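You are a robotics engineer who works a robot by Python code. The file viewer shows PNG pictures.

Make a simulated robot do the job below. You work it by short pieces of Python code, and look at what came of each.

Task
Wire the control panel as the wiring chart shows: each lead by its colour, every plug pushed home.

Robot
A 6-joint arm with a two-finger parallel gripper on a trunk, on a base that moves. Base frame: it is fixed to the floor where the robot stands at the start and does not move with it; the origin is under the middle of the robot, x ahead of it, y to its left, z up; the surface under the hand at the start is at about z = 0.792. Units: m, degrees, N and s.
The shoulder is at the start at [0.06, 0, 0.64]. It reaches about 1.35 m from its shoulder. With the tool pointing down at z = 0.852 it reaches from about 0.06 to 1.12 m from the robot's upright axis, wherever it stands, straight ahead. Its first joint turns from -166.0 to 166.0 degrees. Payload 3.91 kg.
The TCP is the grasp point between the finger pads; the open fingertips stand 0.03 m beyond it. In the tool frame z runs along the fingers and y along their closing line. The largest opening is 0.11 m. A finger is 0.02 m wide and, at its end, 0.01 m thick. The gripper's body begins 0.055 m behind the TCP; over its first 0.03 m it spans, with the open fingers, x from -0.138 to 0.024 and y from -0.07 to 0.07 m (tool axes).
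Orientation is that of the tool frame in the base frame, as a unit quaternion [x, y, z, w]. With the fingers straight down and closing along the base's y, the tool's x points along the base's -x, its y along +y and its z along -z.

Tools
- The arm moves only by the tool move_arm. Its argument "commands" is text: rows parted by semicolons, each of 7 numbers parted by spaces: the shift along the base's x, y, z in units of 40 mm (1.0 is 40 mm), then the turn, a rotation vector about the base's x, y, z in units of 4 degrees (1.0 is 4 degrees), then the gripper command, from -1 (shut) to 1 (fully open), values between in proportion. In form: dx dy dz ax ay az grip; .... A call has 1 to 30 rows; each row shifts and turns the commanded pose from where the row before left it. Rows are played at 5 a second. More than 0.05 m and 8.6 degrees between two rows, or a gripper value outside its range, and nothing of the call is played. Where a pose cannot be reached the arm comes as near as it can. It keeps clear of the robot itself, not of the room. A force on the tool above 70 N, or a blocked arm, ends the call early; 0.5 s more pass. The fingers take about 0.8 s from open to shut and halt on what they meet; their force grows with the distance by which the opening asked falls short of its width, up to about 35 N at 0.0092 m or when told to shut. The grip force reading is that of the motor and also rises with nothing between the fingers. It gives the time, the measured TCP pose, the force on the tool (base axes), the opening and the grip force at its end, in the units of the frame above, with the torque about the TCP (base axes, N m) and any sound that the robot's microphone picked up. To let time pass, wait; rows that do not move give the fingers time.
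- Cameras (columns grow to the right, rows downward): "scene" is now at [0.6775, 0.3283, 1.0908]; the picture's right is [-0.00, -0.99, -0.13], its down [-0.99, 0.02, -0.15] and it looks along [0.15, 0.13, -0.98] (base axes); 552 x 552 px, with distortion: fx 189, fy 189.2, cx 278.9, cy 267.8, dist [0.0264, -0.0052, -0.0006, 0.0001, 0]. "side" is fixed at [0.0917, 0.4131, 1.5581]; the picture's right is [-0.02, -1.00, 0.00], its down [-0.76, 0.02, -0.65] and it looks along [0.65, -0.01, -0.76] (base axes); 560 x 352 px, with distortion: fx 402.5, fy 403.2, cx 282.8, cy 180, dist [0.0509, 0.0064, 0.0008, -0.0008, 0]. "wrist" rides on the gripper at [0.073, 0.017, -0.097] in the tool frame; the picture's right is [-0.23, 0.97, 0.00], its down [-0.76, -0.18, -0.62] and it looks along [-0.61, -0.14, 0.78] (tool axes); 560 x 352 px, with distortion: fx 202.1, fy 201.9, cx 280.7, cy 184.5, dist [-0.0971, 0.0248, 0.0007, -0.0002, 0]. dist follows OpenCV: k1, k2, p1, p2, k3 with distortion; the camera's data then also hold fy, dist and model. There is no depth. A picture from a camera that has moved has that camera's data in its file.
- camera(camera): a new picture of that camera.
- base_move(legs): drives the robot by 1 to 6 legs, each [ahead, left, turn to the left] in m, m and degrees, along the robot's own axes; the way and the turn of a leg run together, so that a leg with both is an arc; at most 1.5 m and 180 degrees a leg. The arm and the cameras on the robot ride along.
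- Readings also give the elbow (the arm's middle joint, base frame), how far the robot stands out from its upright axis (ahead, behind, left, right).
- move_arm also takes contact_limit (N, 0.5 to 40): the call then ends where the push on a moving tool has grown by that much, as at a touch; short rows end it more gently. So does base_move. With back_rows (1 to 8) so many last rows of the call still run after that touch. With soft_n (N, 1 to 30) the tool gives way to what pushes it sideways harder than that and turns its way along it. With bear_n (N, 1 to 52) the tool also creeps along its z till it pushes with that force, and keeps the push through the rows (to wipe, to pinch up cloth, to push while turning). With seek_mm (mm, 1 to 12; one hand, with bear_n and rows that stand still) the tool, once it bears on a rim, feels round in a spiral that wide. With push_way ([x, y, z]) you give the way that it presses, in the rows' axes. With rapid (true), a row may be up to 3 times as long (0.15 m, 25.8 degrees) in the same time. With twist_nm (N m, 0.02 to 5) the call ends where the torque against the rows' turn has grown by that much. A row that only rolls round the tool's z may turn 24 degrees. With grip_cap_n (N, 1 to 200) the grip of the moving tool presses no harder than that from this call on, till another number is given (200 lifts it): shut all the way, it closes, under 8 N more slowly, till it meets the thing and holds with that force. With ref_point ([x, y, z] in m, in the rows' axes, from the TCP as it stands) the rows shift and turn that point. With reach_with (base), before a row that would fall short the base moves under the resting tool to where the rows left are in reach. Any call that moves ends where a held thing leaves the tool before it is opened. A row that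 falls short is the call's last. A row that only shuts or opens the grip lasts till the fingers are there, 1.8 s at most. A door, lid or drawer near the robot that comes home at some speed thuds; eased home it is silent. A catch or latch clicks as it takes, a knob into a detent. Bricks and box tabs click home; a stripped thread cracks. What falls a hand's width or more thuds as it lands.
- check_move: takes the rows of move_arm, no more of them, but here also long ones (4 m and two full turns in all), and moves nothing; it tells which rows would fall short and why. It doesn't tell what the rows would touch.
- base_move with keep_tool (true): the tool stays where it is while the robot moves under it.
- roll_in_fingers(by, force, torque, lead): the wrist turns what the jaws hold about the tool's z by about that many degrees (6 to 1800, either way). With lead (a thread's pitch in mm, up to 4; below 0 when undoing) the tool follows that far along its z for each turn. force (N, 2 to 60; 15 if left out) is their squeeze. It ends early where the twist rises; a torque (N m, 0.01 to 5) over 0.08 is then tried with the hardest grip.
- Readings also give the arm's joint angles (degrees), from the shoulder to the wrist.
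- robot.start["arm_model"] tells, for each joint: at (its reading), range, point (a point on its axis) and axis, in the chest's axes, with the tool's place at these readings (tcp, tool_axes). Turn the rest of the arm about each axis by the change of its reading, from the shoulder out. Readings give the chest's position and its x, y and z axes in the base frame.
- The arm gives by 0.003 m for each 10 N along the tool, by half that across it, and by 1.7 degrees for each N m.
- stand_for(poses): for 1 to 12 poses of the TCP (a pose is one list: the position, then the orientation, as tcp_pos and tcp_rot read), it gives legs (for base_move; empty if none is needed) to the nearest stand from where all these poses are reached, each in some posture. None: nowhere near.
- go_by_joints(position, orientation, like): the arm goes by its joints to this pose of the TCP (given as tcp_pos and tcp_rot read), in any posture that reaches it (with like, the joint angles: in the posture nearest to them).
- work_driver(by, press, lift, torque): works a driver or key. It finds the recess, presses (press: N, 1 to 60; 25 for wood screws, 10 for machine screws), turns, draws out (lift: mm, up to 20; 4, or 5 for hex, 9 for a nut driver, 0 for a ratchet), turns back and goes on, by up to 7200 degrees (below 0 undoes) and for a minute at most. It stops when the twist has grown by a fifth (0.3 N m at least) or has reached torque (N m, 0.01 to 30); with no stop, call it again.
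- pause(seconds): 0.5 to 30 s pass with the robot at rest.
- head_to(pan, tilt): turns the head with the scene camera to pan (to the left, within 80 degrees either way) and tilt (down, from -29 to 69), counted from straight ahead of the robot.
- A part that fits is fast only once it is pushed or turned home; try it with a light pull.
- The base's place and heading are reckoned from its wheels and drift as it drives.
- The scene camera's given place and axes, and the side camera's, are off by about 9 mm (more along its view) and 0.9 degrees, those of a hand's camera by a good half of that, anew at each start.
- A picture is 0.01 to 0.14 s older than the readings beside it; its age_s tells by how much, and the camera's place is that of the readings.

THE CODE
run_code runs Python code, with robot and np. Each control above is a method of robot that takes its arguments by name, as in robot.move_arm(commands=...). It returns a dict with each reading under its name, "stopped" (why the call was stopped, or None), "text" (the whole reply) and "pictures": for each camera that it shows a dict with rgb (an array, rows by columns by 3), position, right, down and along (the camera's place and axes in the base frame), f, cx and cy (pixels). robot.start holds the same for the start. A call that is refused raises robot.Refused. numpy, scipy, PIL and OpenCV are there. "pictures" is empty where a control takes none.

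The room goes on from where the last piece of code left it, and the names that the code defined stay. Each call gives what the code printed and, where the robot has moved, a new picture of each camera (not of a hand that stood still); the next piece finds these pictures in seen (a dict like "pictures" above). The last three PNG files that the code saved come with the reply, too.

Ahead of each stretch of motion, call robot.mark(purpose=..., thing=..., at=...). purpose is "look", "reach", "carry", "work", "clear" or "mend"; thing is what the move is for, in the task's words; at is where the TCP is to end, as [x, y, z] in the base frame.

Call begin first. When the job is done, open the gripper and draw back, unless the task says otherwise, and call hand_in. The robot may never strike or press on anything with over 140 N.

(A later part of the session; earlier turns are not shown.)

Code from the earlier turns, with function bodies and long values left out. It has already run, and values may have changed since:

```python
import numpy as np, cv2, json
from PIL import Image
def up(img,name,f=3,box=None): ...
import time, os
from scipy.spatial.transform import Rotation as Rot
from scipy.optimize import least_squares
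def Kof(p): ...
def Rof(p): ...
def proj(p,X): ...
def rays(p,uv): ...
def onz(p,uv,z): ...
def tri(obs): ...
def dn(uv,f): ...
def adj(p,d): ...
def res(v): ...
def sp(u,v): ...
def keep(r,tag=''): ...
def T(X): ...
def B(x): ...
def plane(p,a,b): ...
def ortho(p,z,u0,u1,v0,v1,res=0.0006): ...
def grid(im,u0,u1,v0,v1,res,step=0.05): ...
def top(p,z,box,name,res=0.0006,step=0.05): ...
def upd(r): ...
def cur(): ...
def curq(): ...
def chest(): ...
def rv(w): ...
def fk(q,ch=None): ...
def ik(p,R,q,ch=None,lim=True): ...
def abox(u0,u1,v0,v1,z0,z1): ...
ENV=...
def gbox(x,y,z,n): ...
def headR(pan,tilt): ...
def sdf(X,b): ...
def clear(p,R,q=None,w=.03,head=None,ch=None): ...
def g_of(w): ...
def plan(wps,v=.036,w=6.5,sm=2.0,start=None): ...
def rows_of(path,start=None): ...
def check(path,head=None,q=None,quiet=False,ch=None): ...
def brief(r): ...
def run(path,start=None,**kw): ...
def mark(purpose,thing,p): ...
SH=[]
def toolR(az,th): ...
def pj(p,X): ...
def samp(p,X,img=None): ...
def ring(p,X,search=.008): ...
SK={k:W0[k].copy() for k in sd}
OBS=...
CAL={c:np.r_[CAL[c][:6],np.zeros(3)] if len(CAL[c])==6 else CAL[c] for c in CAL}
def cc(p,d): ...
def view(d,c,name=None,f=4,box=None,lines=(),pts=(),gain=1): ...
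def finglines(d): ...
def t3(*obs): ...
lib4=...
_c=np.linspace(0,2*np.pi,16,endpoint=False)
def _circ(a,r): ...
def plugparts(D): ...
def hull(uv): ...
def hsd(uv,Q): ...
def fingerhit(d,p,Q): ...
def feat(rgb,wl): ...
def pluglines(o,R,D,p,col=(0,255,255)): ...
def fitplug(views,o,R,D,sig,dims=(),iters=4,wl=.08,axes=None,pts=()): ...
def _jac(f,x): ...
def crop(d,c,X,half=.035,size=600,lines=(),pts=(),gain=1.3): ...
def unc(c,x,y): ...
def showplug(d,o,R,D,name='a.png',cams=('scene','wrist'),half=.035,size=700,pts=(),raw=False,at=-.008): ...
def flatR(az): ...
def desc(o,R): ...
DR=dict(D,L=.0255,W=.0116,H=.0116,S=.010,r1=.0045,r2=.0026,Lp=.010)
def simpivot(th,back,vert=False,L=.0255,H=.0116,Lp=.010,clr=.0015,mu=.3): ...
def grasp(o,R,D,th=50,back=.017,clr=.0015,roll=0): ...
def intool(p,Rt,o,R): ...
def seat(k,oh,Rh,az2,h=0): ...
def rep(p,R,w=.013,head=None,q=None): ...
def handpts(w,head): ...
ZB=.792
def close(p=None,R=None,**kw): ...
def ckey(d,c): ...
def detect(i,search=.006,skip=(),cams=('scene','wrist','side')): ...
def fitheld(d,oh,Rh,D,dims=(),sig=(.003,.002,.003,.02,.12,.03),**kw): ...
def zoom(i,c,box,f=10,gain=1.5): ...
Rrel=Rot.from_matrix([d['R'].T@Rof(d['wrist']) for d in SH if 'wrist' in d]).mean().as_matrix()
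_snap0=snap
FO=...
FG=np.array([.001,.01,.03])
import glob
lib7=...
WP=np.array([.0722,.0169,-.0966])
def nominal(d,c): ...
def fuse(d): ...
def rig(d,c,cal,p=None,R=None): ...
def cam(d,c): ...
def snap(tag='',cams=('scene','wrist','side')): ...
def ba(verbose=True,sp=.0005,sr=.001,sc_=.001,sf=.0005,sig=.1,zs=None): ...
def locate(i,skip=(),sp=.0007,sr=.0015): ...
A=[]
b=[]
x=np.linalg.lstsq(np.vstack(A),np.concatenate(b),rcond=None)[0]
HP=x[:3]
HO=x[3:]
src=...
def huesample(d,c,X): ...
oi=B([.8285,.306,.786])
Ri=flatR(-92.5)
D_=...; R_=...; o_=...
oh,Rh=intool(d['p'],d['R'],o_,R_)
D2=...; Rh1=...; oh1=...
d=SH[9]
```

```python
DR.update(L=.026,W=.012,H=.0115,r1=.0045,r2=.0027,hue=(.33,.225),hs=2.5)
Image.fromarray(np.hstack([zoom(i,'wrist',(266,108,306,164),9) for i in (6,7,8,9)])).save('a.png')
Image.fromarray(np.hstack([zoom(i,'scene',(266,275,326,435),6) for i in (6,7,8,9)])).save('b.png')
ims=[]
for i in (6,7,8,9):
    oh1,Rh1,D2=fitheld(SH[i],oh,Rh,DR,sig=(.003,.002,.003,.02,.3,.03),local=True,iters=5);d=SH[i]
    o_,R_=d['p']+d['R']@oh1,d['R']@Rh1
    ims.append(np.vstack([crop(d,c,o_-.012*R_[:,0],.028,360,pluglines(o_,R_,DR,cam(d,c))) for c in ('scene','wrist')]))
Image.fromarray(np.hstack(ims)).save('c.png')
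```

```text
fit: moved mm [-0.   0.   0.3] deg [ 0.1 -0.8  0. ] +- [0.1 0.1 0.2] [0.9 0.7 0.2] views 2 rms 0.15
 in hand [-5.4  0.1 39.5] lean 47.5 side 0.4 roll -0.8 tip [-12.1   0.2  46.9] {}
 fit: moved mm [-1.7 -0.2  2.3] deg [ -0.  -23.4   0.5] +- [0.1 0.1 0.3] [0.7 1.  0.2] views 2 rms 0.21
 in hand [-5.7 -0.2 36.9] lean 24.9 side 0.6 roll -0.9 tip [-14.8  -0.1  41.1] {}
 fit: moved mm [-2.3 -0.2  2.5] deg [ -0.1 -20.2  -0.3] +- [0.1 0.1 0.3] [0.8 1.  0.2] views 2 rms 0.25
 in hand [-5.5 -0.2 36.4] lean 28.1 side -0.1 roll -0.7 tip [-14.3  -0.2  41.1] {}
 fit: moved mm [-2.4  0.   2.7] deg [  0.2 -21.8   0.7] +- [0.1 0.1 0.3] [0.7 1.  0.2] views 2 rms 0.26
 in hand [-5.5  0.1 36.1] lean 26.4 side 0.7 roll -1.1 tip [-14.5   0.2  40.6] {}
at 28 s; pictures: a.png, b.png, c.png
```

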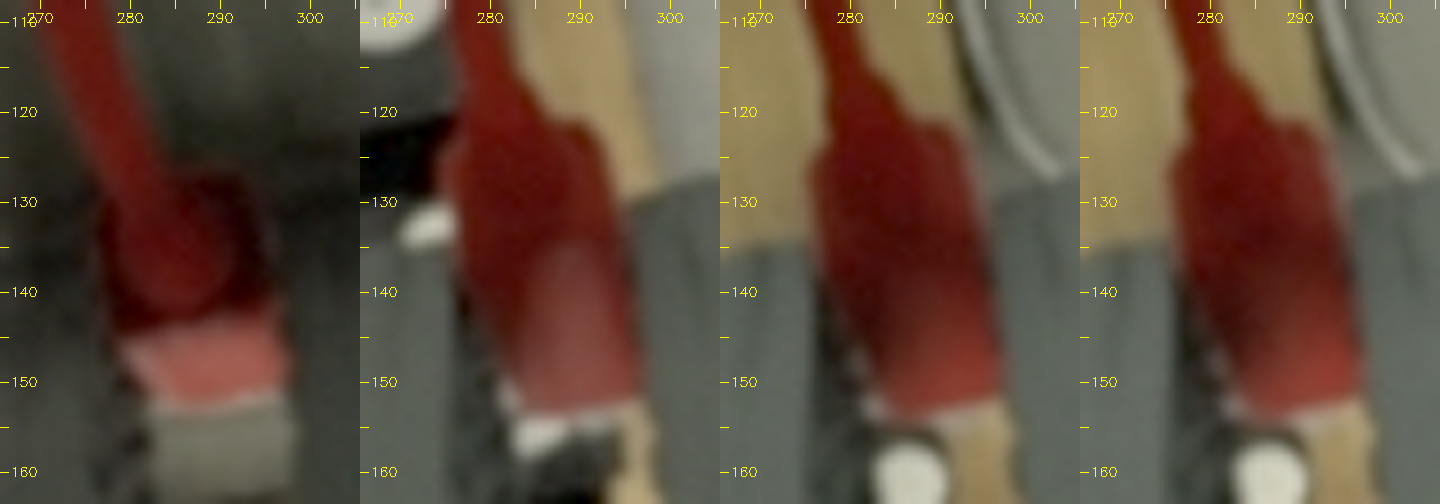

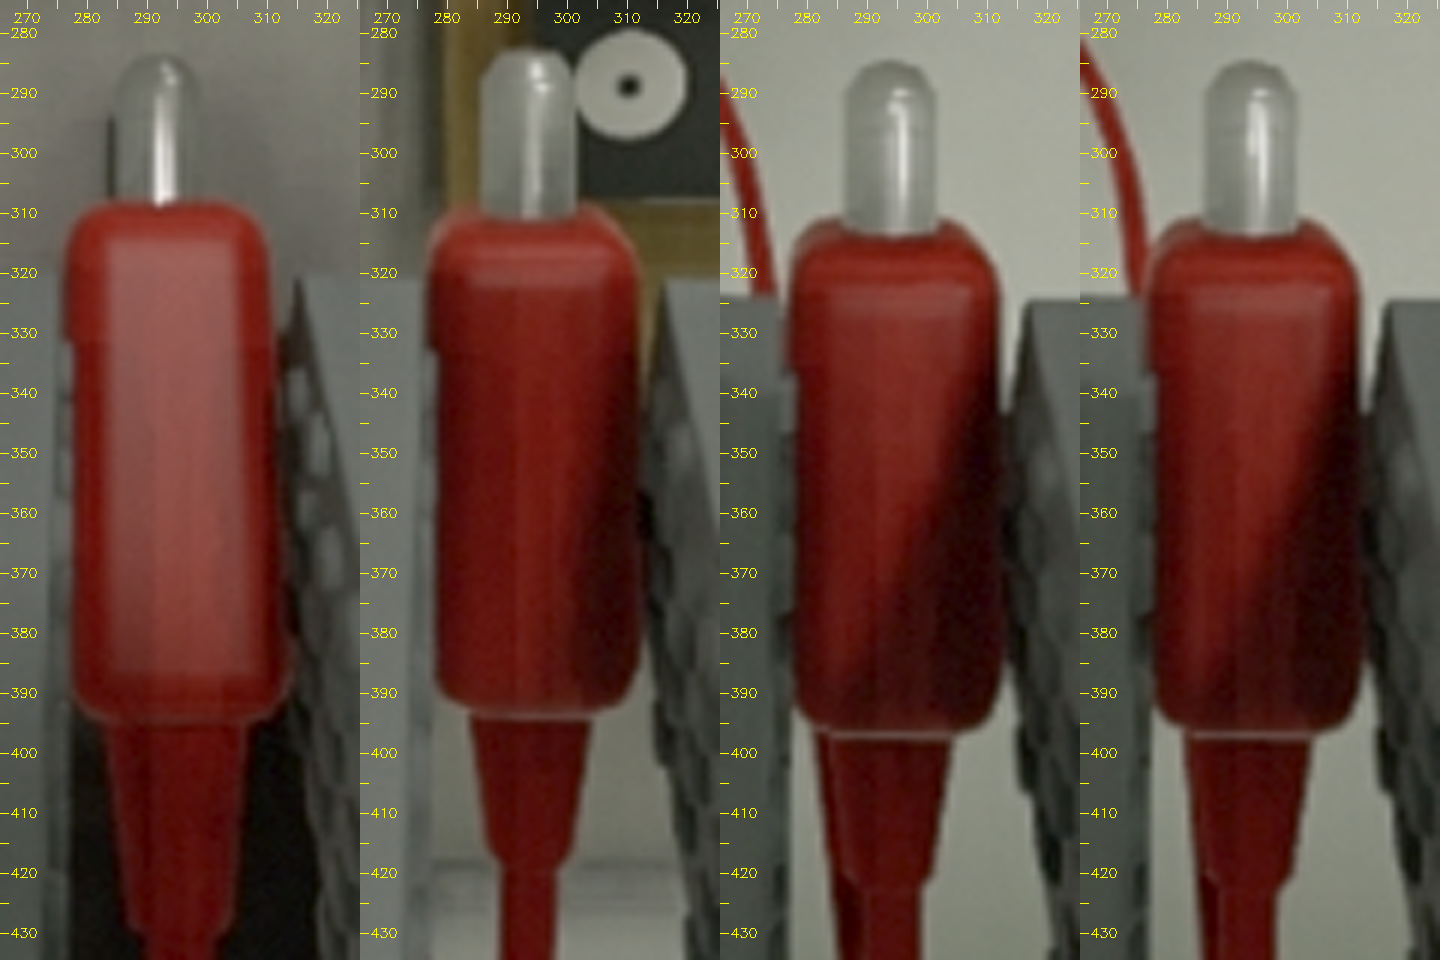

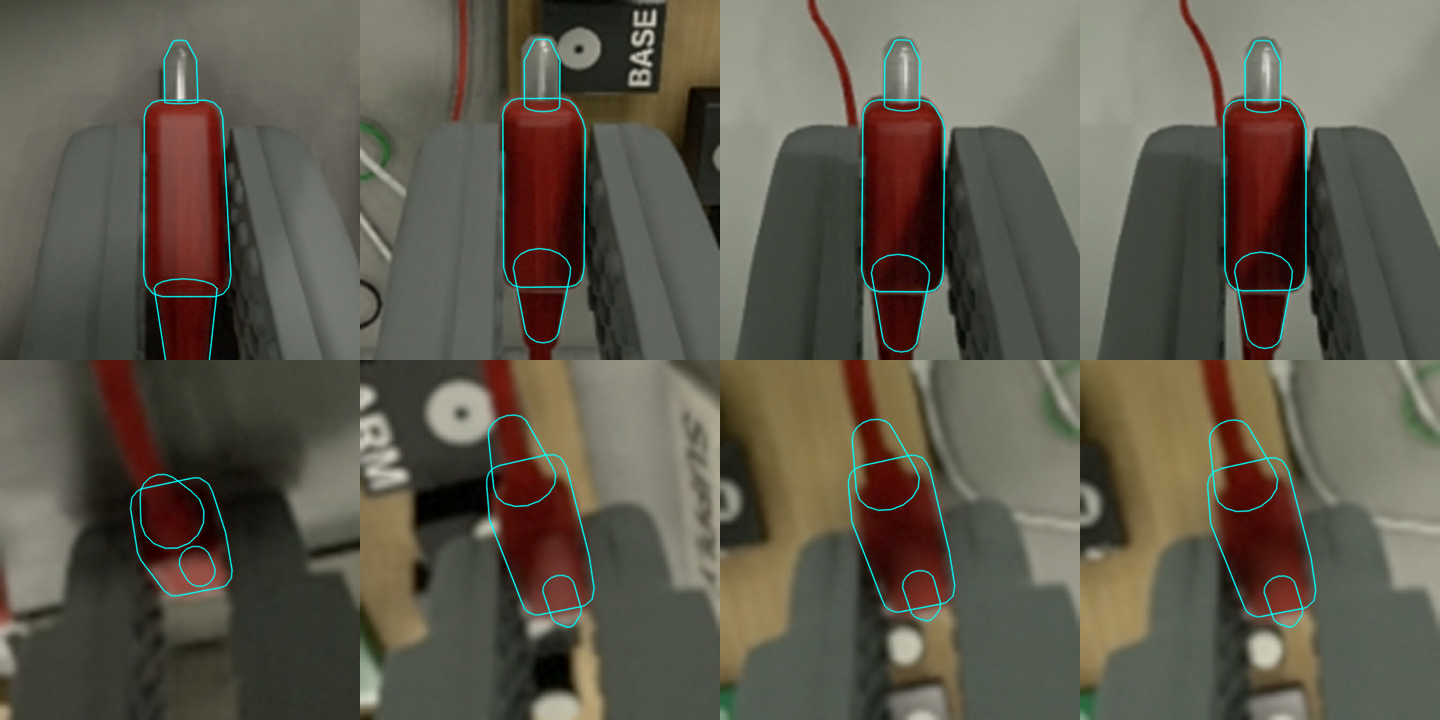

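```python
HB=[(-.04,.04),(-.04,-.004),(.036,.082)]
def headlines(d):
    Hh=HP+gbox(*HB,(2,2,2))@headR(*d['head']).T;X=d['p']+Hh@d['R'].T
    return [(X[[a,b]],(0,255,255)) for a in range(8) for b in range(a) if bin(a^b).count('1')==1]
ims=[]
for i in (3,4,9):
    d=SH[i];X=d['p']+d['R']@(HP+headR(*d['head'])@[0,-.02,.05])
    ims.append(np.vstack([crop(d,'side',X,.08,480,headlines(d),[(d['p']+d['R']@HP,(255,255,0))],1.6),crop(d,'side',X,.08,480,gain=1.6)]))
Image.fromarray(np.hstack(ims)).save('a.png')
d=SH[7];X=d['p']+d['R']@[.04,0,-.08];cir=[(d['p']+d['R']@[.08,.018,-.106]+.02*(np.cos(_c)[:,None]*cam(d,'side')['right']+np.sin(_c)[:,None]*cam(d,'side')['down']),(0,255,255))]
Hh=gbox((-.024,.024),(-.061,.061),(-.115,-.055),(2,2,2));Xb=d['p']+Hh@d['R'].T;cir+=[(Xb[[a,b]],(255,0,255)) for a in range(8) for b in range(a) if bin(a^b).count('1')==1]
Image.fromarray(crop(d,'side',X,.12,900,cir+finglines(d),gain=1.6)).save('b.png')
```

```text
at 28 s; pictures: a.png, b.png
```

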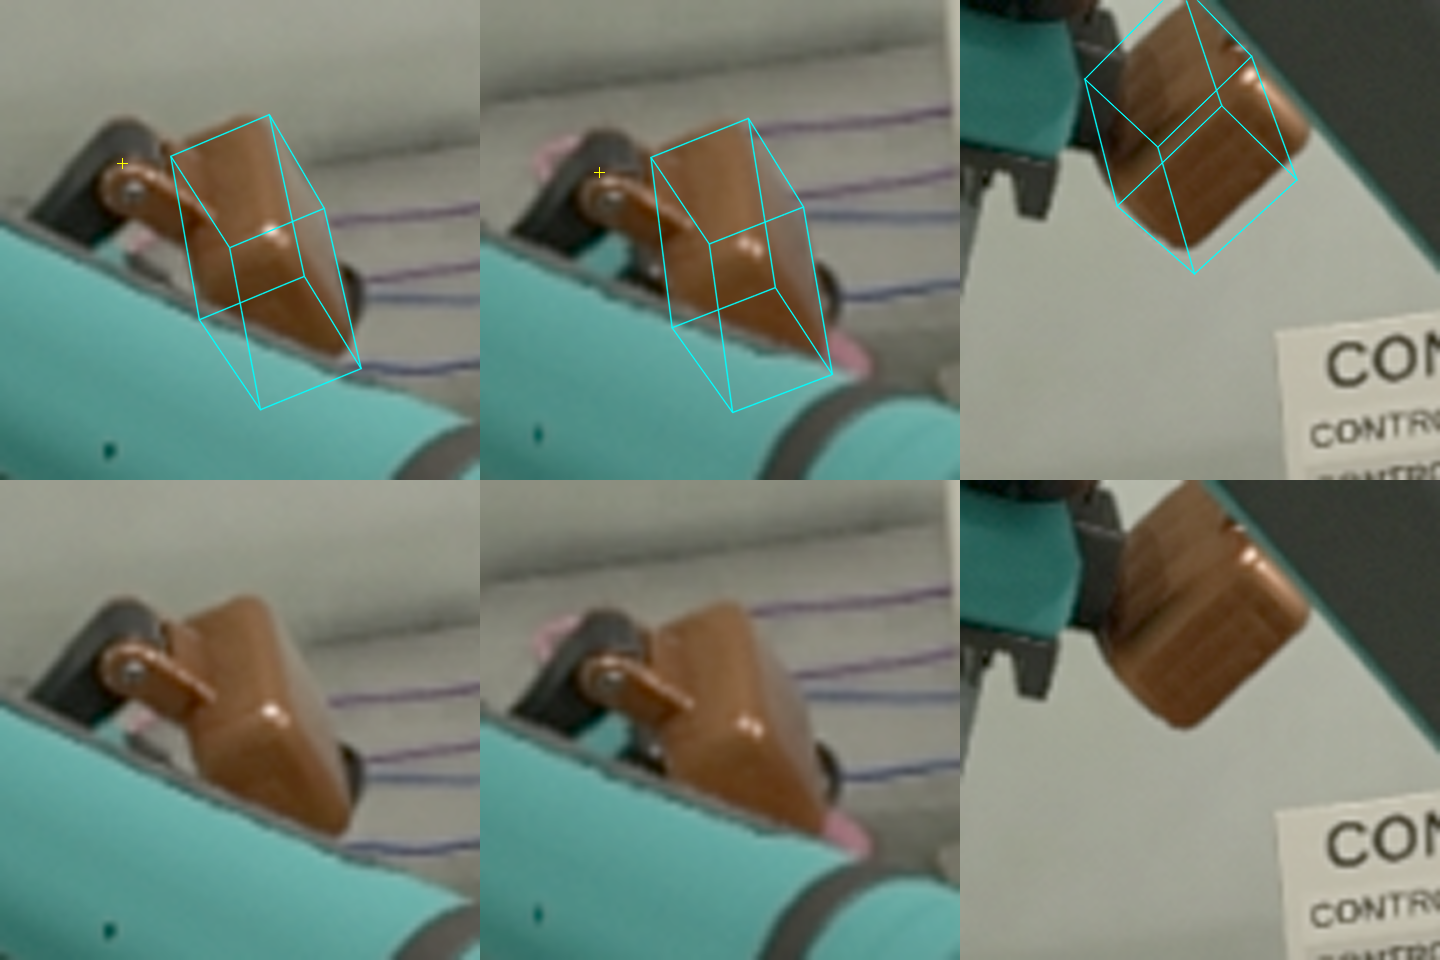

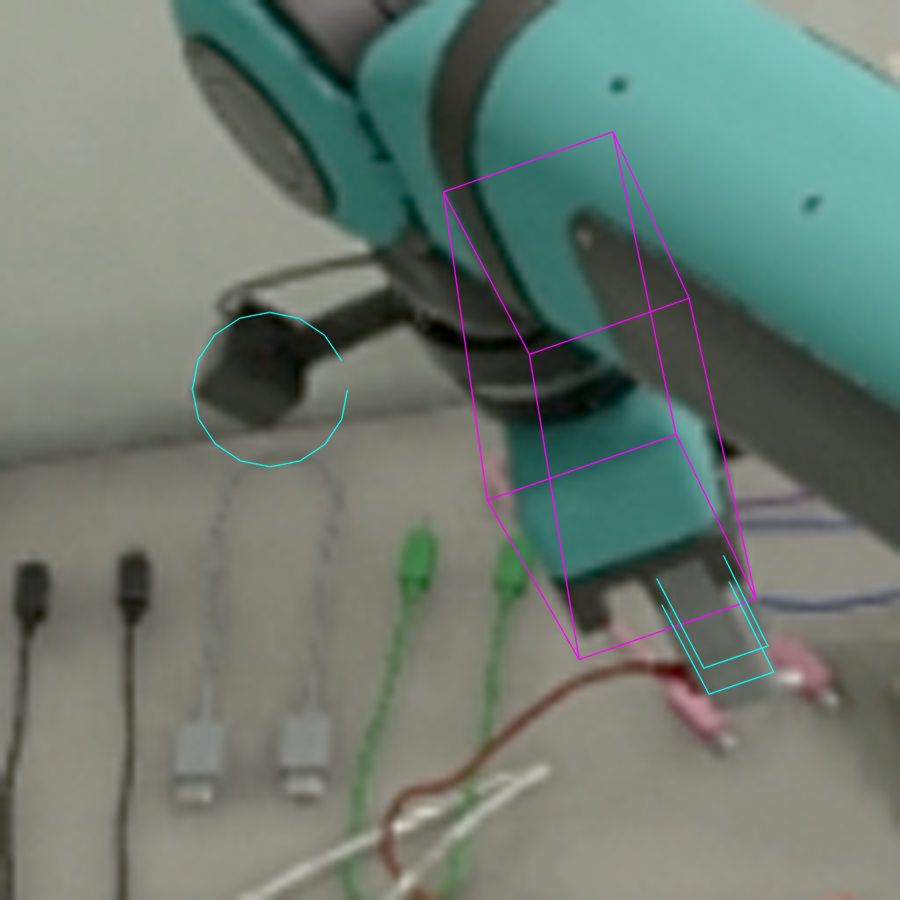

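```python
HB=[(-.04,.04),(-.042,-.006),(.028,.081)]
def handpts(w,head):
    f=gbox((-.01,.01),(w/2,w/2+.011),(-.055,.03),(2,2,12)); f=np.r_[f,f*[1,-1,1],gbox((-.01,.01),(-w/2-.017,w/2+.017),(-.055,.003),(2,2,4))]
    return {'fing':(f,0),'body':(gbox((-.024,.024),(-.061,.061),(-.115,-.055),(3,9,4)),0),'flange':(gbox((0,0),(0,0),(-.17,-.13),(1,1,3)),.043),'wrist':(np.array([[0,0,-.205]]),.06),
     'wcam':(np.array([[.081,.018,-.108]]),.018),'head':(HP+np.r_[gbox(*HB,(7,3,4)),gbox((-.012,.012),(-.038,-.014),(.09,.09),(2,2,1))]@headR(*head).T,0),'neck':(HP+np.array([[0,0,0],[.025,0,-.005]]),.018)}
ZS=SK['ARM'][2]
for k,b in {'ctrl':(.509,.643,.157,.329),'supply':(.511,.585,.041,.137),'driver':(.510,.628,-.081,.018),'lamp':(.608,.667,.077,.125),'motor':(.670,.730,.002,.056),'gripb':(.670,.729,.164,.213),'armb':(.670,.729,.259,.307),'baseb':(.670,.729,.354,.402),'cam':(.587,.646,.409,.466),'sensor':(.510,.569,.379,.436)}.items():ENV[k]=abox(*b,ZB,ZS)
Rc=toolR(-90,-28)
path=plan([(B([.575,.17,1.195]),Rc,-1,.022)],sm=5);em,wst,_=check(path)
r=run(path);d=snap('over ctrl');locate(len(SH)-1)
view(d,'side','a.png',3);view(d,'wrist','c.png',2);
```

```text
19 rows; ikerr 0.0000 q end [-21.  -5.  85.  28.  95. 103.] max dq [2. 2. 3. 1. 1. 1.] | J5 [93. 99.]
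  clear: {}
t 34.7 tcpT [0.5754 0.17   1.1962] F(T) [ 0.3  0.6 -0.3] tq [0.01, 0.01, -0.01] w 0.0107 gf 34.6 stop: None
    joints allow a turn about the tool's z of: [70.0, -270.0]
snap 10 over ctrl
 rings 11 + 11 bad 0 shift [-0.6 -0.1 -0.7  1.6  0.3 -0.6] res 1.1
at 35 s; pictures: scene, wrist, side, a.png, c.png
```

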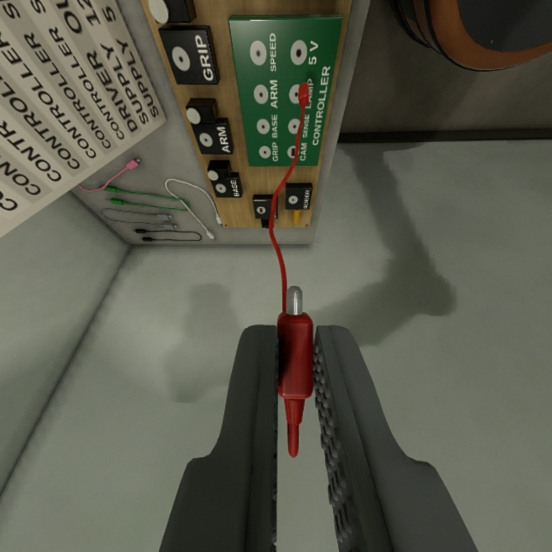

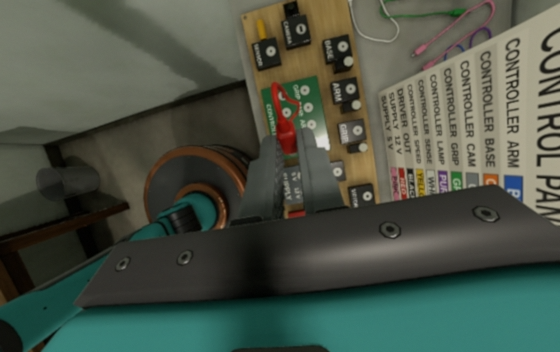

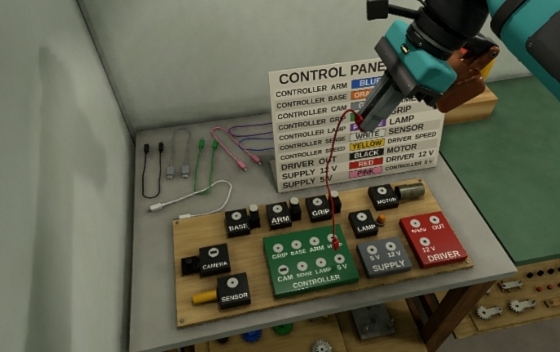

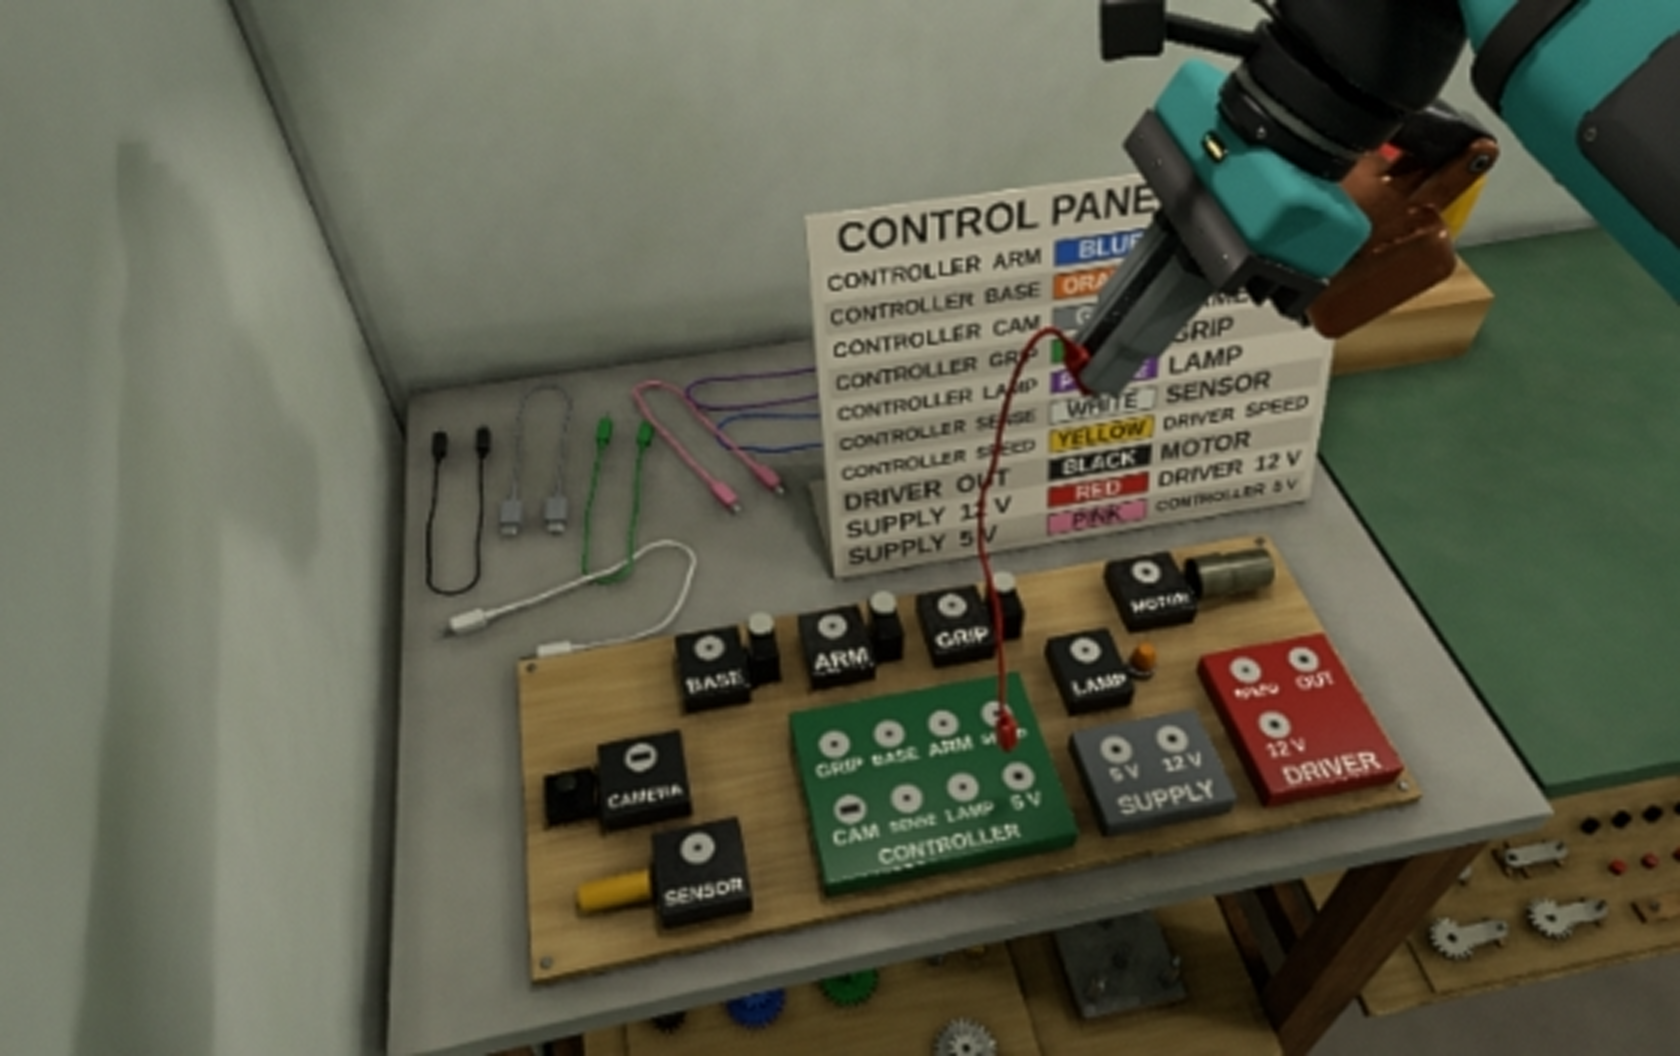

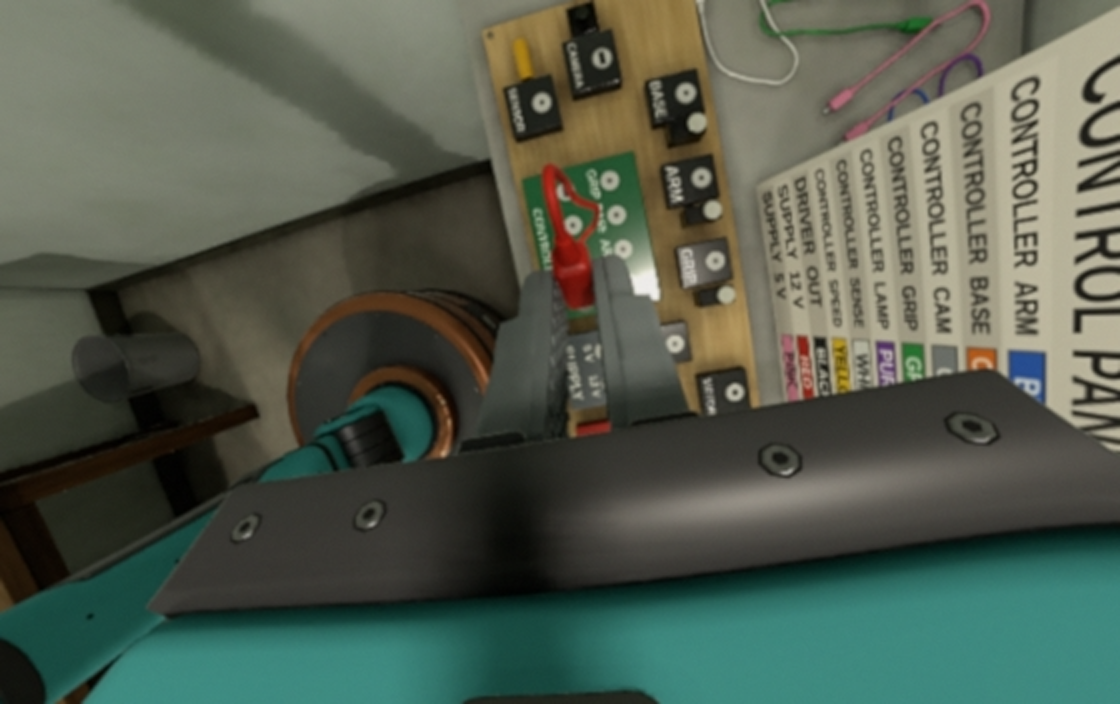

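```python
ims=[]
for k in range(6):
    p=robot.camera(camera='side')['pictures']['side'];ims.append(cv2.resize(p['rgb'][100:270,295:355],None,fx=4,fy=4,interpolation=cv2.INTER_CUBIC));time.sleep(.17)
Image.fromarray(np.hstack(ims)).save('a.png')
d=snap('over ctrl b');locate(len(SH)-1)
Image.fromarray(np.hstack([zoom(-1,'scene',(270,60,340,200),6),zoom(-1,'side',(295,160,365,300),6),zoom(-1,'wrist',(255,50,325,190),6)])).save('b.png')
```

```text
snap 11 over ctrl b
 rings 11 + 12 bad 0 shift [-0.5 -0.3 -0.8  2.3  0.2 -1. ] res 1.1
at 38 s; pictures: a.png, b.png
```

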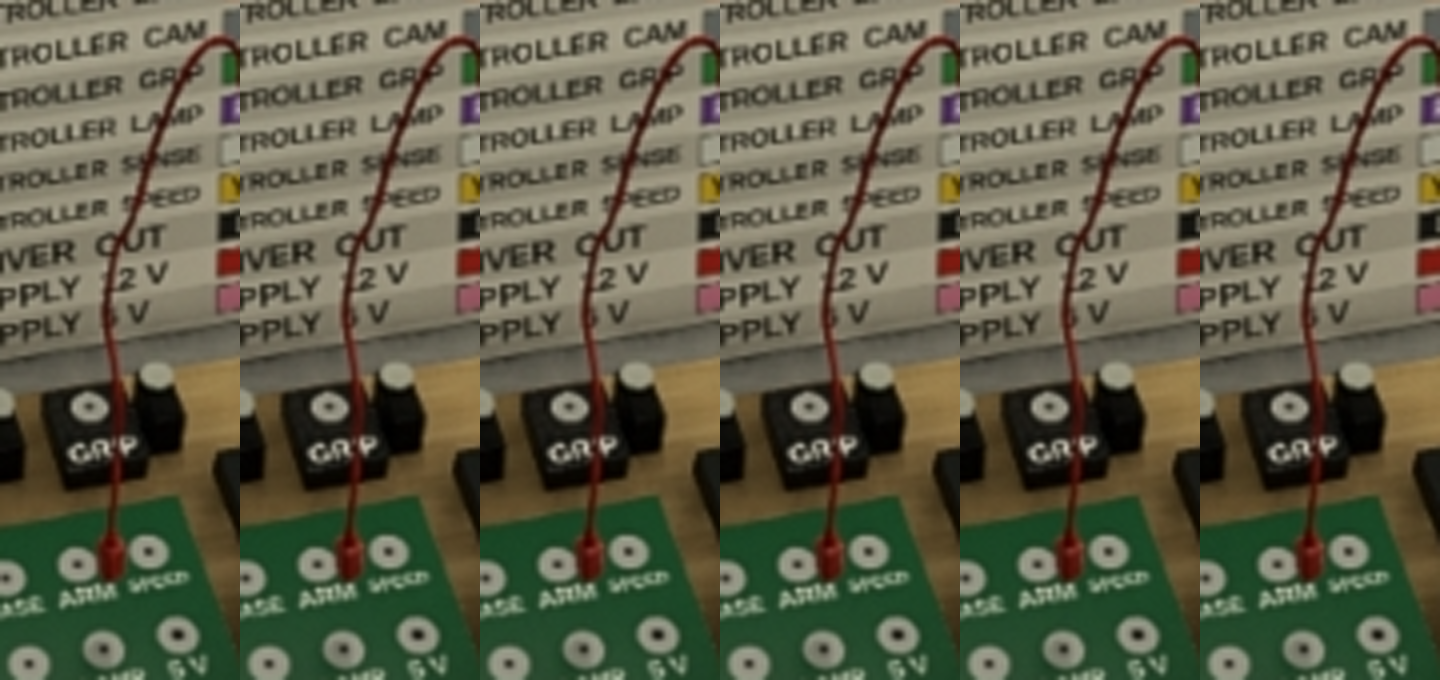

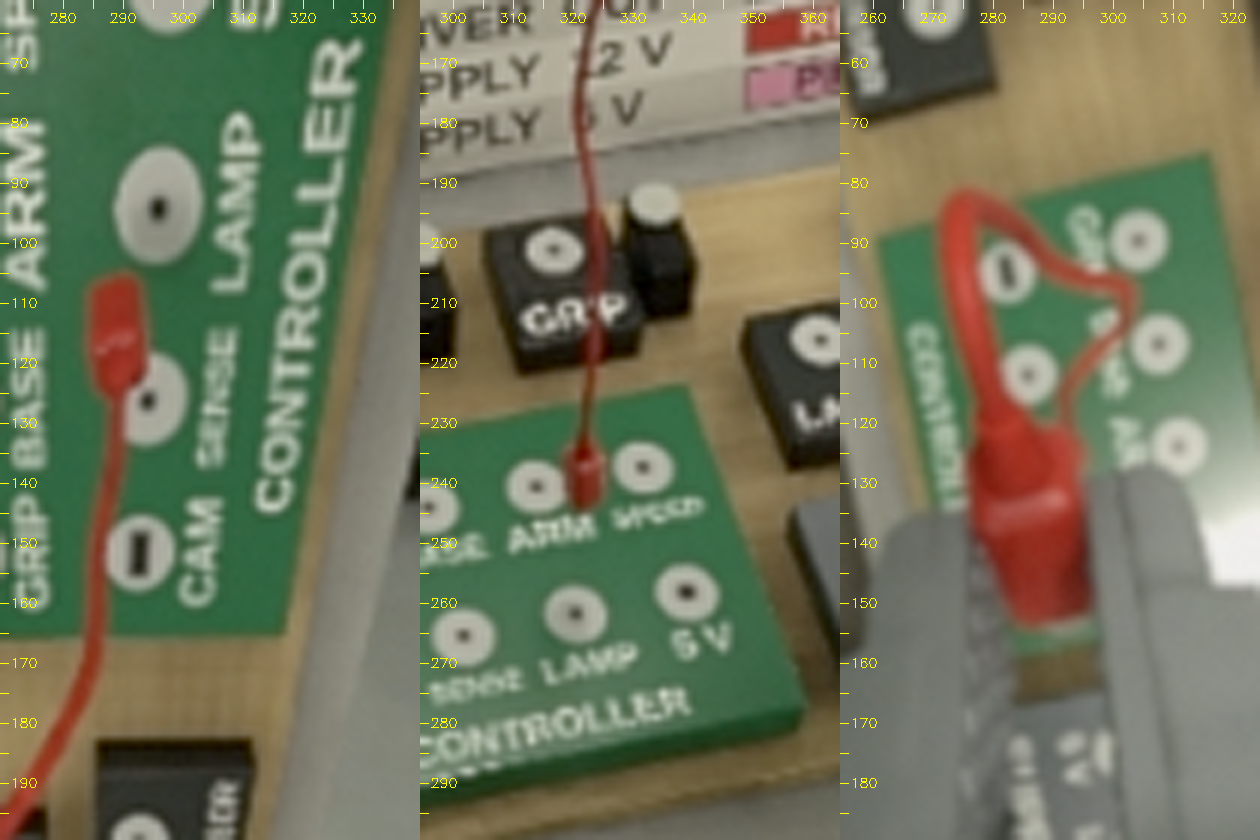

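```python
d=SH[-1]
print(t3((cam(d,'scene'),(288.8,113)),(cam(d,'side'),(321.8,239.5))))
Rg_=rv([0,np.radians(-12),0])@Rh
oh1,Rh1,_=fitheld(d,oh+[0,0,-.002],Rg_,DR,sig=(.003,.002,.003,.02,.3,.03),local=True,iters=5)
showplug(d,d['p']+d['R']@oh1,d['R']@Rh1,DR,size=600,half=.028,raw=True,at=-.012)
```

```text
(array([0.569 , 0.2235, 0.8805]), [array([-0.1,  0.1]), array([0.1, 0.1])])
 fit: moved mm [-0.8 -0.3  1.4] deg [-0.1 -8.3 -0.4] +- [0.1 0.1 0.3] [0.7 1.  0.2] views 2 rms 0.28
 in hand [-5.3 -0.3 36.1] lean 28.0 side -0.1 roll -0.6 tip [-14.1  -0.3  40.8] {}
at 38 s; pictures: a.png
```

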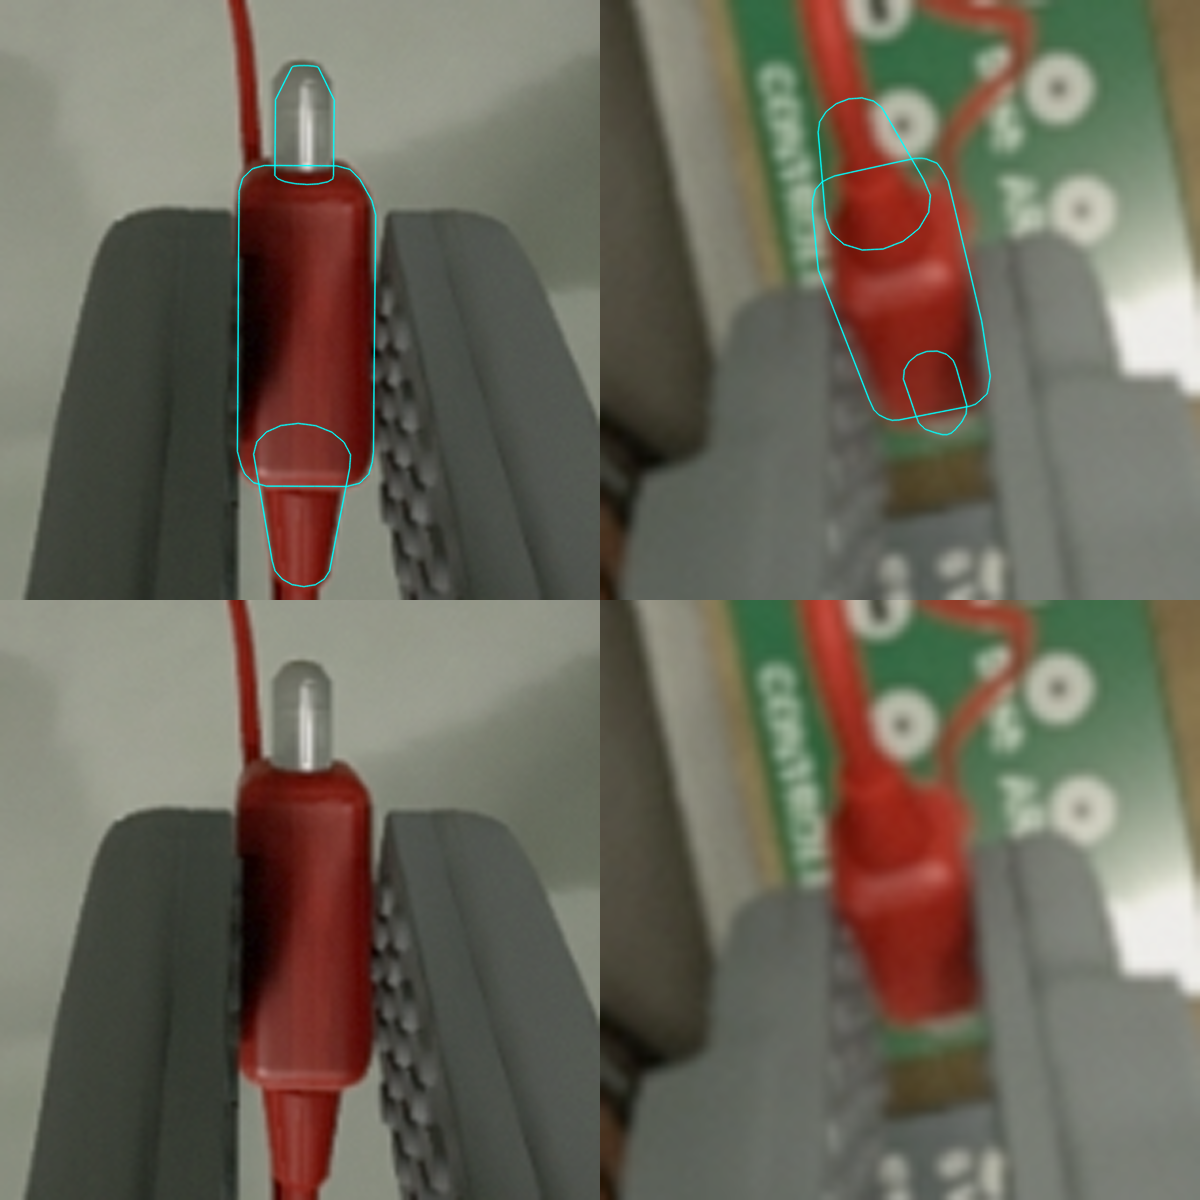

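```python
def pnp(i,c):
    d=SH[i];L=[(k,uv) for (j,c2,k),uv in OBS.items() if j==i and c2==c];X=np.array([SK[k] for k,u in L]);uv=np.array([u for k,u in L]);p=cam(d,c)
    so=least_squares(lambda e:np.r_[(pj(cc(p,np.r_[e,0,0,0]),X)-uv).ravel()/.06,e/np.r_[[.003]*3,[.02]*3]],np.zeros(6),x_scale=.001)
    print(i,c,len(L),np.round(so.x*1000,1),'+-',np.round(np.sqrt(np.diag(np.linalg.inv(so.jac.T@so.jac)))*1000,1),'rms %.2f'%(np.sqrt(np.mean(so.fun[:-6]**2))*.06))
for i in (7,10,11):
    for c in ('scene','wrist'):pnp(i,c)
# shift of the fingers in the head picture
def g8(d,c):return cv2.GaussianBlur(d[c]['rgb'].mean(2).astype('f4'),(0,0),.7)
for i in (4,5,6,7,8,9,10,11):
    g=g8(SH[i],'scene');w=SH[i]['w'];xs=(int(279+16-(w/2+.0009+.003)*3170),int(279+16+(w/2+.0009+.003)*3170));out=[]
    for x in xs:
        pr=np.abs(np.diff(g[312:334,x-3:x+4].mean(1)));k=pr.argmax();sl=slice(max(0,k-2),k+3);out.append(312.5+(pr[sl]*np.arange(len(pr))[sl]).sum()/pr[sl].sum())
    print(i,np.round(out,2),'tool x down %.2f'%-SH[i]['R'][2,0],SH[i]['r']['head pan, tilt'],np.round(np.degrees(Rot.from_matrix(headR(0,29.8).T@Rrel@Rof(SH[i]['wrist']).T@Rof(SH[i]['scene'])).as_rotvec()),2))
Image.fromarray(np.hstack([zoom(i,'scene',(170,310,300,552),3) for i in (6,7,8,11)])).save('a.png')
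```

```text
7 scene 13 [ 0.2 -0.1 -0.  -0.2 -0.4 -0.1] +- [0.1 0.1 0.1 0.3 0.4 0.3] rms 0.04
7 wrist 11 [ 0.5  0.4 -0.   1.2 -1.1 -0.2] +- [0.3 0.2 0.1 0.6 0.8 0.8] rms 0.04
10 scene 11 [-0.5 -0.4 -0.1 -0.8  1.7  0.4] +- [0.5 0.4 0.2 1.  0.9 1.1] rms 0.07
10 wrist 11 [-1.9  2.9  1.   6.4  3.8  1.7] +- [1.  0.6 0.5 1.3 2.  0.6] rms 0.06
11 scene 11 [-0.7 -0.8 -0.2 -1.7  2.   0.5] +- [0.5 0.4 0.2 1.1 0.9 1. ] rms 0.06
11 wrist 12 [-2.1  2.3  0.9  5.3  4.   1.6] +- [1.  0.6 0.4 1.2 2.  0.6] rms 0.07
4 [319.13 320.33] tool x down 0.77 [0.1, 29.8] [-0.04 -0.1  -0.04]
5 [318.62 319.67] tool x down 0.76 [0.1, 29.8] [-0.02 -0.01 -0.09]
6 [319.94 321.56] tool x down 0.76 [0.1, 29.8] [-0.   -0.04 -0.  ]
7 [321.22 321.07] tool x down 0.26 [0.1, 29.8] [ 0.01 -0.06 -0.  ]
8 [323.54 324.27] tool x down -0.34 [0.1, 29.8] [ 0.06 -0.04  0.07]
9 [323.56 324.25] tool x down -0.34 [0.1, 29.8] [ 0.06 -0.06  0.06]
10 [324.45 324.98] tool x down -0.47 [0.1, 29.8] [-0.04 -0.06 -0.04]
11 [324.45 324.96] tool x down -0.47 [0.1, 29.8] [-0.04 -0.05 -0.04]
at 38 s; pictures: a.png
```

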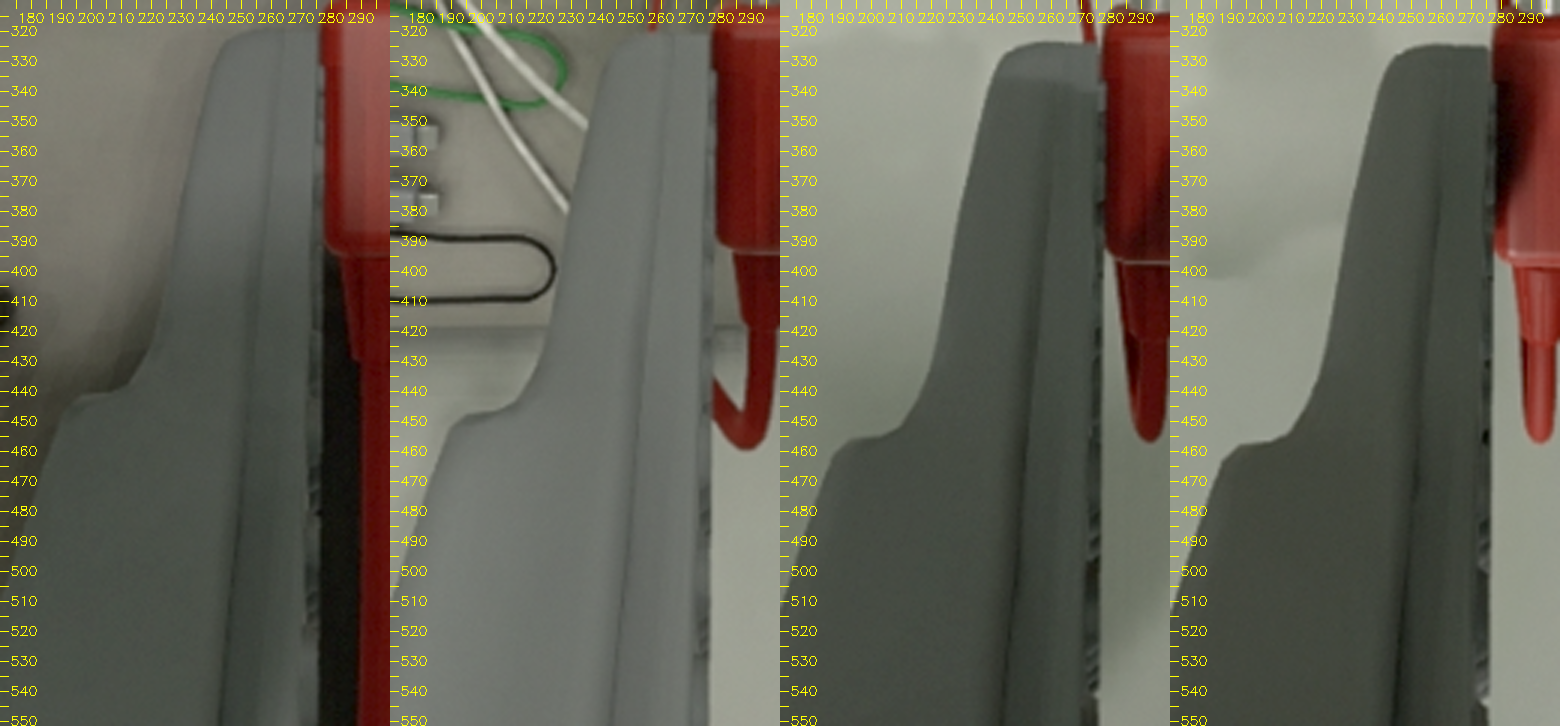

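```python
lib8=r'''
from scipy.ndimage import map_coordinates
def rig(d,c,cal,p=None,R=None,t=None):
    if c=='side':return cc(d[c],cal)
    p=d['p'] if p is None else p;R=d['R'] if R is None else R;o,Rc=nominal(d,c)
    if c=='scene':o=o+(d.get('t',0) if t is None else t)
    q=dict(d[c]);q['position']=p+R@o;q['right'],q['down'],q['along']=(R@Rc).T;return cc(q,cal)
def toolcam(d,t): return rig(d,'scene',CAL[ckey(d,'scene')],np.zeros(3),np.eye(3),t)
def edges(img,P,N,rng):
    s_=np.arange(-rng-1,rng+1.01,.25);Q=P[:,None]+N[:,None]*s_[None,:,None];Tn=np.c_[-N[:,1],N[:,0]];g=0
    for k in (-1,0,1):
        Qk=Q+k*Tn[:,None];g=g+np.stack([map_coordinates(img[...,j],[Qk[...,1],Qk[...,0]],order=1,mode='nearest') for j in range(3)],-1)
    gr=np.linalg.norm(g[:,4:]-g[:,:-4],axis=-1)/3;s2=s_[2:-2];k=gr.argmax(1);w=np.maximum(gr-.5*gr.max(1)[:,None],0)*(np.abs(np.arange(len(s2))[None]-k[:,None])<=6)
    return (w*s2).sum(1)/(w.sum(1)+1e-9),gr.max(1)
def normals(P): Tn=np.gradient(P,axis=0);Tn/=np.linalg.norm(Tn,axis=1)[:,None];return np.c_[-Tn[:,1],Tn[:,0]]
def fit_t(d,t0=None,quiet=False):
    img=d['scene']['rgb'].astype('f4');x=np.r_[np.zeros(3) if t0 is None else t0,0]
    def pr(x):
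        p=toolcam(d,x[:3]);return [pj(p,np.c_[np.full(len(FT),-.0095),sg*(FT[:,0]+d['w']/2+x[3]),FT[:,1]]) for sg in (1,-1)]
    def score(x):
        Ps=pr(x);P=np.concatenate(Ps);N=np.concatenate([normals(a) for a in Ps]);ok=(P>3).all(1)&(P<548).all(1)
        a=[np.stack([map_coordinates(sm[...,j],(P+k*N)[ok][:,::-1].T,order=1) for j in range(3)],-1) for k in (-1.2,1.2)]
        return (np.minimum(np.linalg.norm(a[0]-a[1],axis=1),15)*np.tile(FW,2)[ok]).sum()
    sm=cv2.GaussianBlur(img,(0,0),.8)
    x=max((np.array([a,b,c,0]) for a in np.arange(-.002,.00201,.0005) for b in np.arange(-.0015,.00151,.0005) for c in np.arange(-.003,.00401,.0005)),key=score)
    for rng in (3,2,1.5):
        Ps=pr(x);P=np.concatenate(Ps);N=np.concatenate([normals(a) for a in Ps]);s_,g=edges(img,P,N,rng);ok=(g>4)&(P>3).all(1)&(P<548).all(1);E=P+N*s_[:,None]
        so=least_squares(lambda x:np.r_[((np.concatenate(pr(x))-E)*N).sum(1)[ok]/.3,x/[.003,.003,.003,.0002]],x,loss='cauchy',x_scale=.001);x=so.x
    if not quiet:print(' t',np.round(x*1000,2),'n',ok.sum(),'res %.2f'%(np.median(np.abs(so.fun[:-4]))*.3))
    return x[:3]
'''
open('lib8.py','w').write(lib8);exec(lib8)
d=SH[11];img=d['scene']['rgb'].astype('f4')
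gm=cv2.GaussianBlur(img.mean(2),(0,0),.7)
def contour(poly):
    poly=np.array(poly,float);L=np.r_[0,np.cumsum(np.linalg.norm(np.diff(poly,axis=0),axis=1))];s_=np.arange(0,L[-1],2.5);P=np.c_[np.interp(s_,L,poly[:,0]),np.interp(s_,L,poly[:,1])]
    for rng in (6,3,2):
        N=normals(cv2.GaussianBlur(P,(1,5),1,borderType=cv2.BORDER_REPLICATE));P=P+N*edges(img,P,N,rng)[0][:,None]
    return P
CL=contour([(272,324.5),(254,324.5),(246,328),(240,345),(230,395),(222,438),(213,454),(203,457),(190,459),(182,476),(166,520)])
def template(t):
    p=toolcam(d,t);dr=rays(p,CL);X=p['position']+dr*((-.0095-p['position'][0])/dr[:,0])[:,None];return np.c_[X[:,1]-d['w']/2,X[:,2]]
t11=np.array([.0007,0,.002])
for it in range(4):
    FT=template(t11);FW=1+3*np.abs(normals(CL)[:,1])**2
    ta=fit_t(SH[11]);t5=fit_t(SH[5]);t6=fit_t(SH[6]);print(it,t11,'tip z',FT[:5,1].mean())
    t11[1]+=(ta[1]-t11[1]);t11[2]+=.0298-FT[:5,1].mean()
for i in (3,4,5,6,7,8,10,11):print(i,end='');fit_t(SH[i])
view(d,'scene','a.png',3,(140,300,450,552),[(d['p']+np.c_[np.full(len(FT),-.0095),sg*(FT[:,0]+d['w']/2),FT[:,1]]@d['R'].T-d['R']@t11,(0,255,255)) for sg in (1,-1)]);print(np.round(FT[::6]*1000,1).tolist())
```

```text
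t [ 0.73 -0.24  2.   -0.25] n 198 res 0.05
 t [ 0.93 -0.05  0.04 -0.33] n 188 res 0.49
 t [ 0.78 -0.14 -0.03 -0.08] n 193 res 0.21
0 [0.0007 0.     0.002 ] tip z 0.02944454507026157
 t [ 0.74 -0.24  2.35 -0.01] n 198 res 0.06
 t [ 0.82 -0.34  0.29 -0.34] n 169 res 0.25
 t [ 0.77 -0.32  0.29 -0.03] n 193 res 0.21
1 [ 0.0007 -0.0002  0.0024] tip z 0.0298
 t [ 0.74 -0.24  2.35 -0.01] n 198 res 0.06
 t [ 0.82 -0.34  0.29 -0.34] n 169 res 0.25
 t [ 0.77 -0.32  0.29 -0.03] n 193 res 0.21
2 [ 0.0007 -0.0002  0.0024] tip z 0.0298
 t [ 0.74 -0.24  2.35 -0.01] n 198 res 0.06
 t [ 0.82 -0.34  0.29 -0.34] n 169 res 0.25
 t [ 0.77 -0.32  0.29 -0.03] n 193 res 0.21
3 [ 0.0007 -0.0002  0.0024] tip z 0.0298
3<string>:15: RuntimeWarning: invalid value encountered in divide
 t [ 0.68 -0.08  0.21 -0.16] n 169 res 0.33
4 t [ 0.71 -0.33  0.22 -0.29] n 171 res 0.28
5 t [ 0.82 -0.34  0.29 -0.34] n 169 res 0.25
6 t [ 0.77 -0.32  0.29 -0.03] n 193 res 0.21
7 t [ 1.16 -0.07  1.25  0.16] n 196 res 0.18
8 t [ 0.89 -0.05  2.2   0.18] n 198 res 0.10
10 t [ 0.73 -0.24  2.36 -0.01] n 198 res 0.06
11 t [ 0.74 -0.24  2.35 -0.01] n 198 res 0.06
[[1.6, 29.8], [6.1, 29.9], [9.9, 27.6], [10.5, 22.8], [10.5, 18.6], [10.5, 15.0], [10.4, 11.8], [10.2, 9.0], [10.1, 6.6], [10.1, 4.4], [10.5, 2.7], [11.5, 1.5], [13.7, 1.1], [14.3, -0.3], [14.4, -1.7], [14.4, -3.1], [14.4, -4.4]]
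at 38 s; pictures: a.png
```

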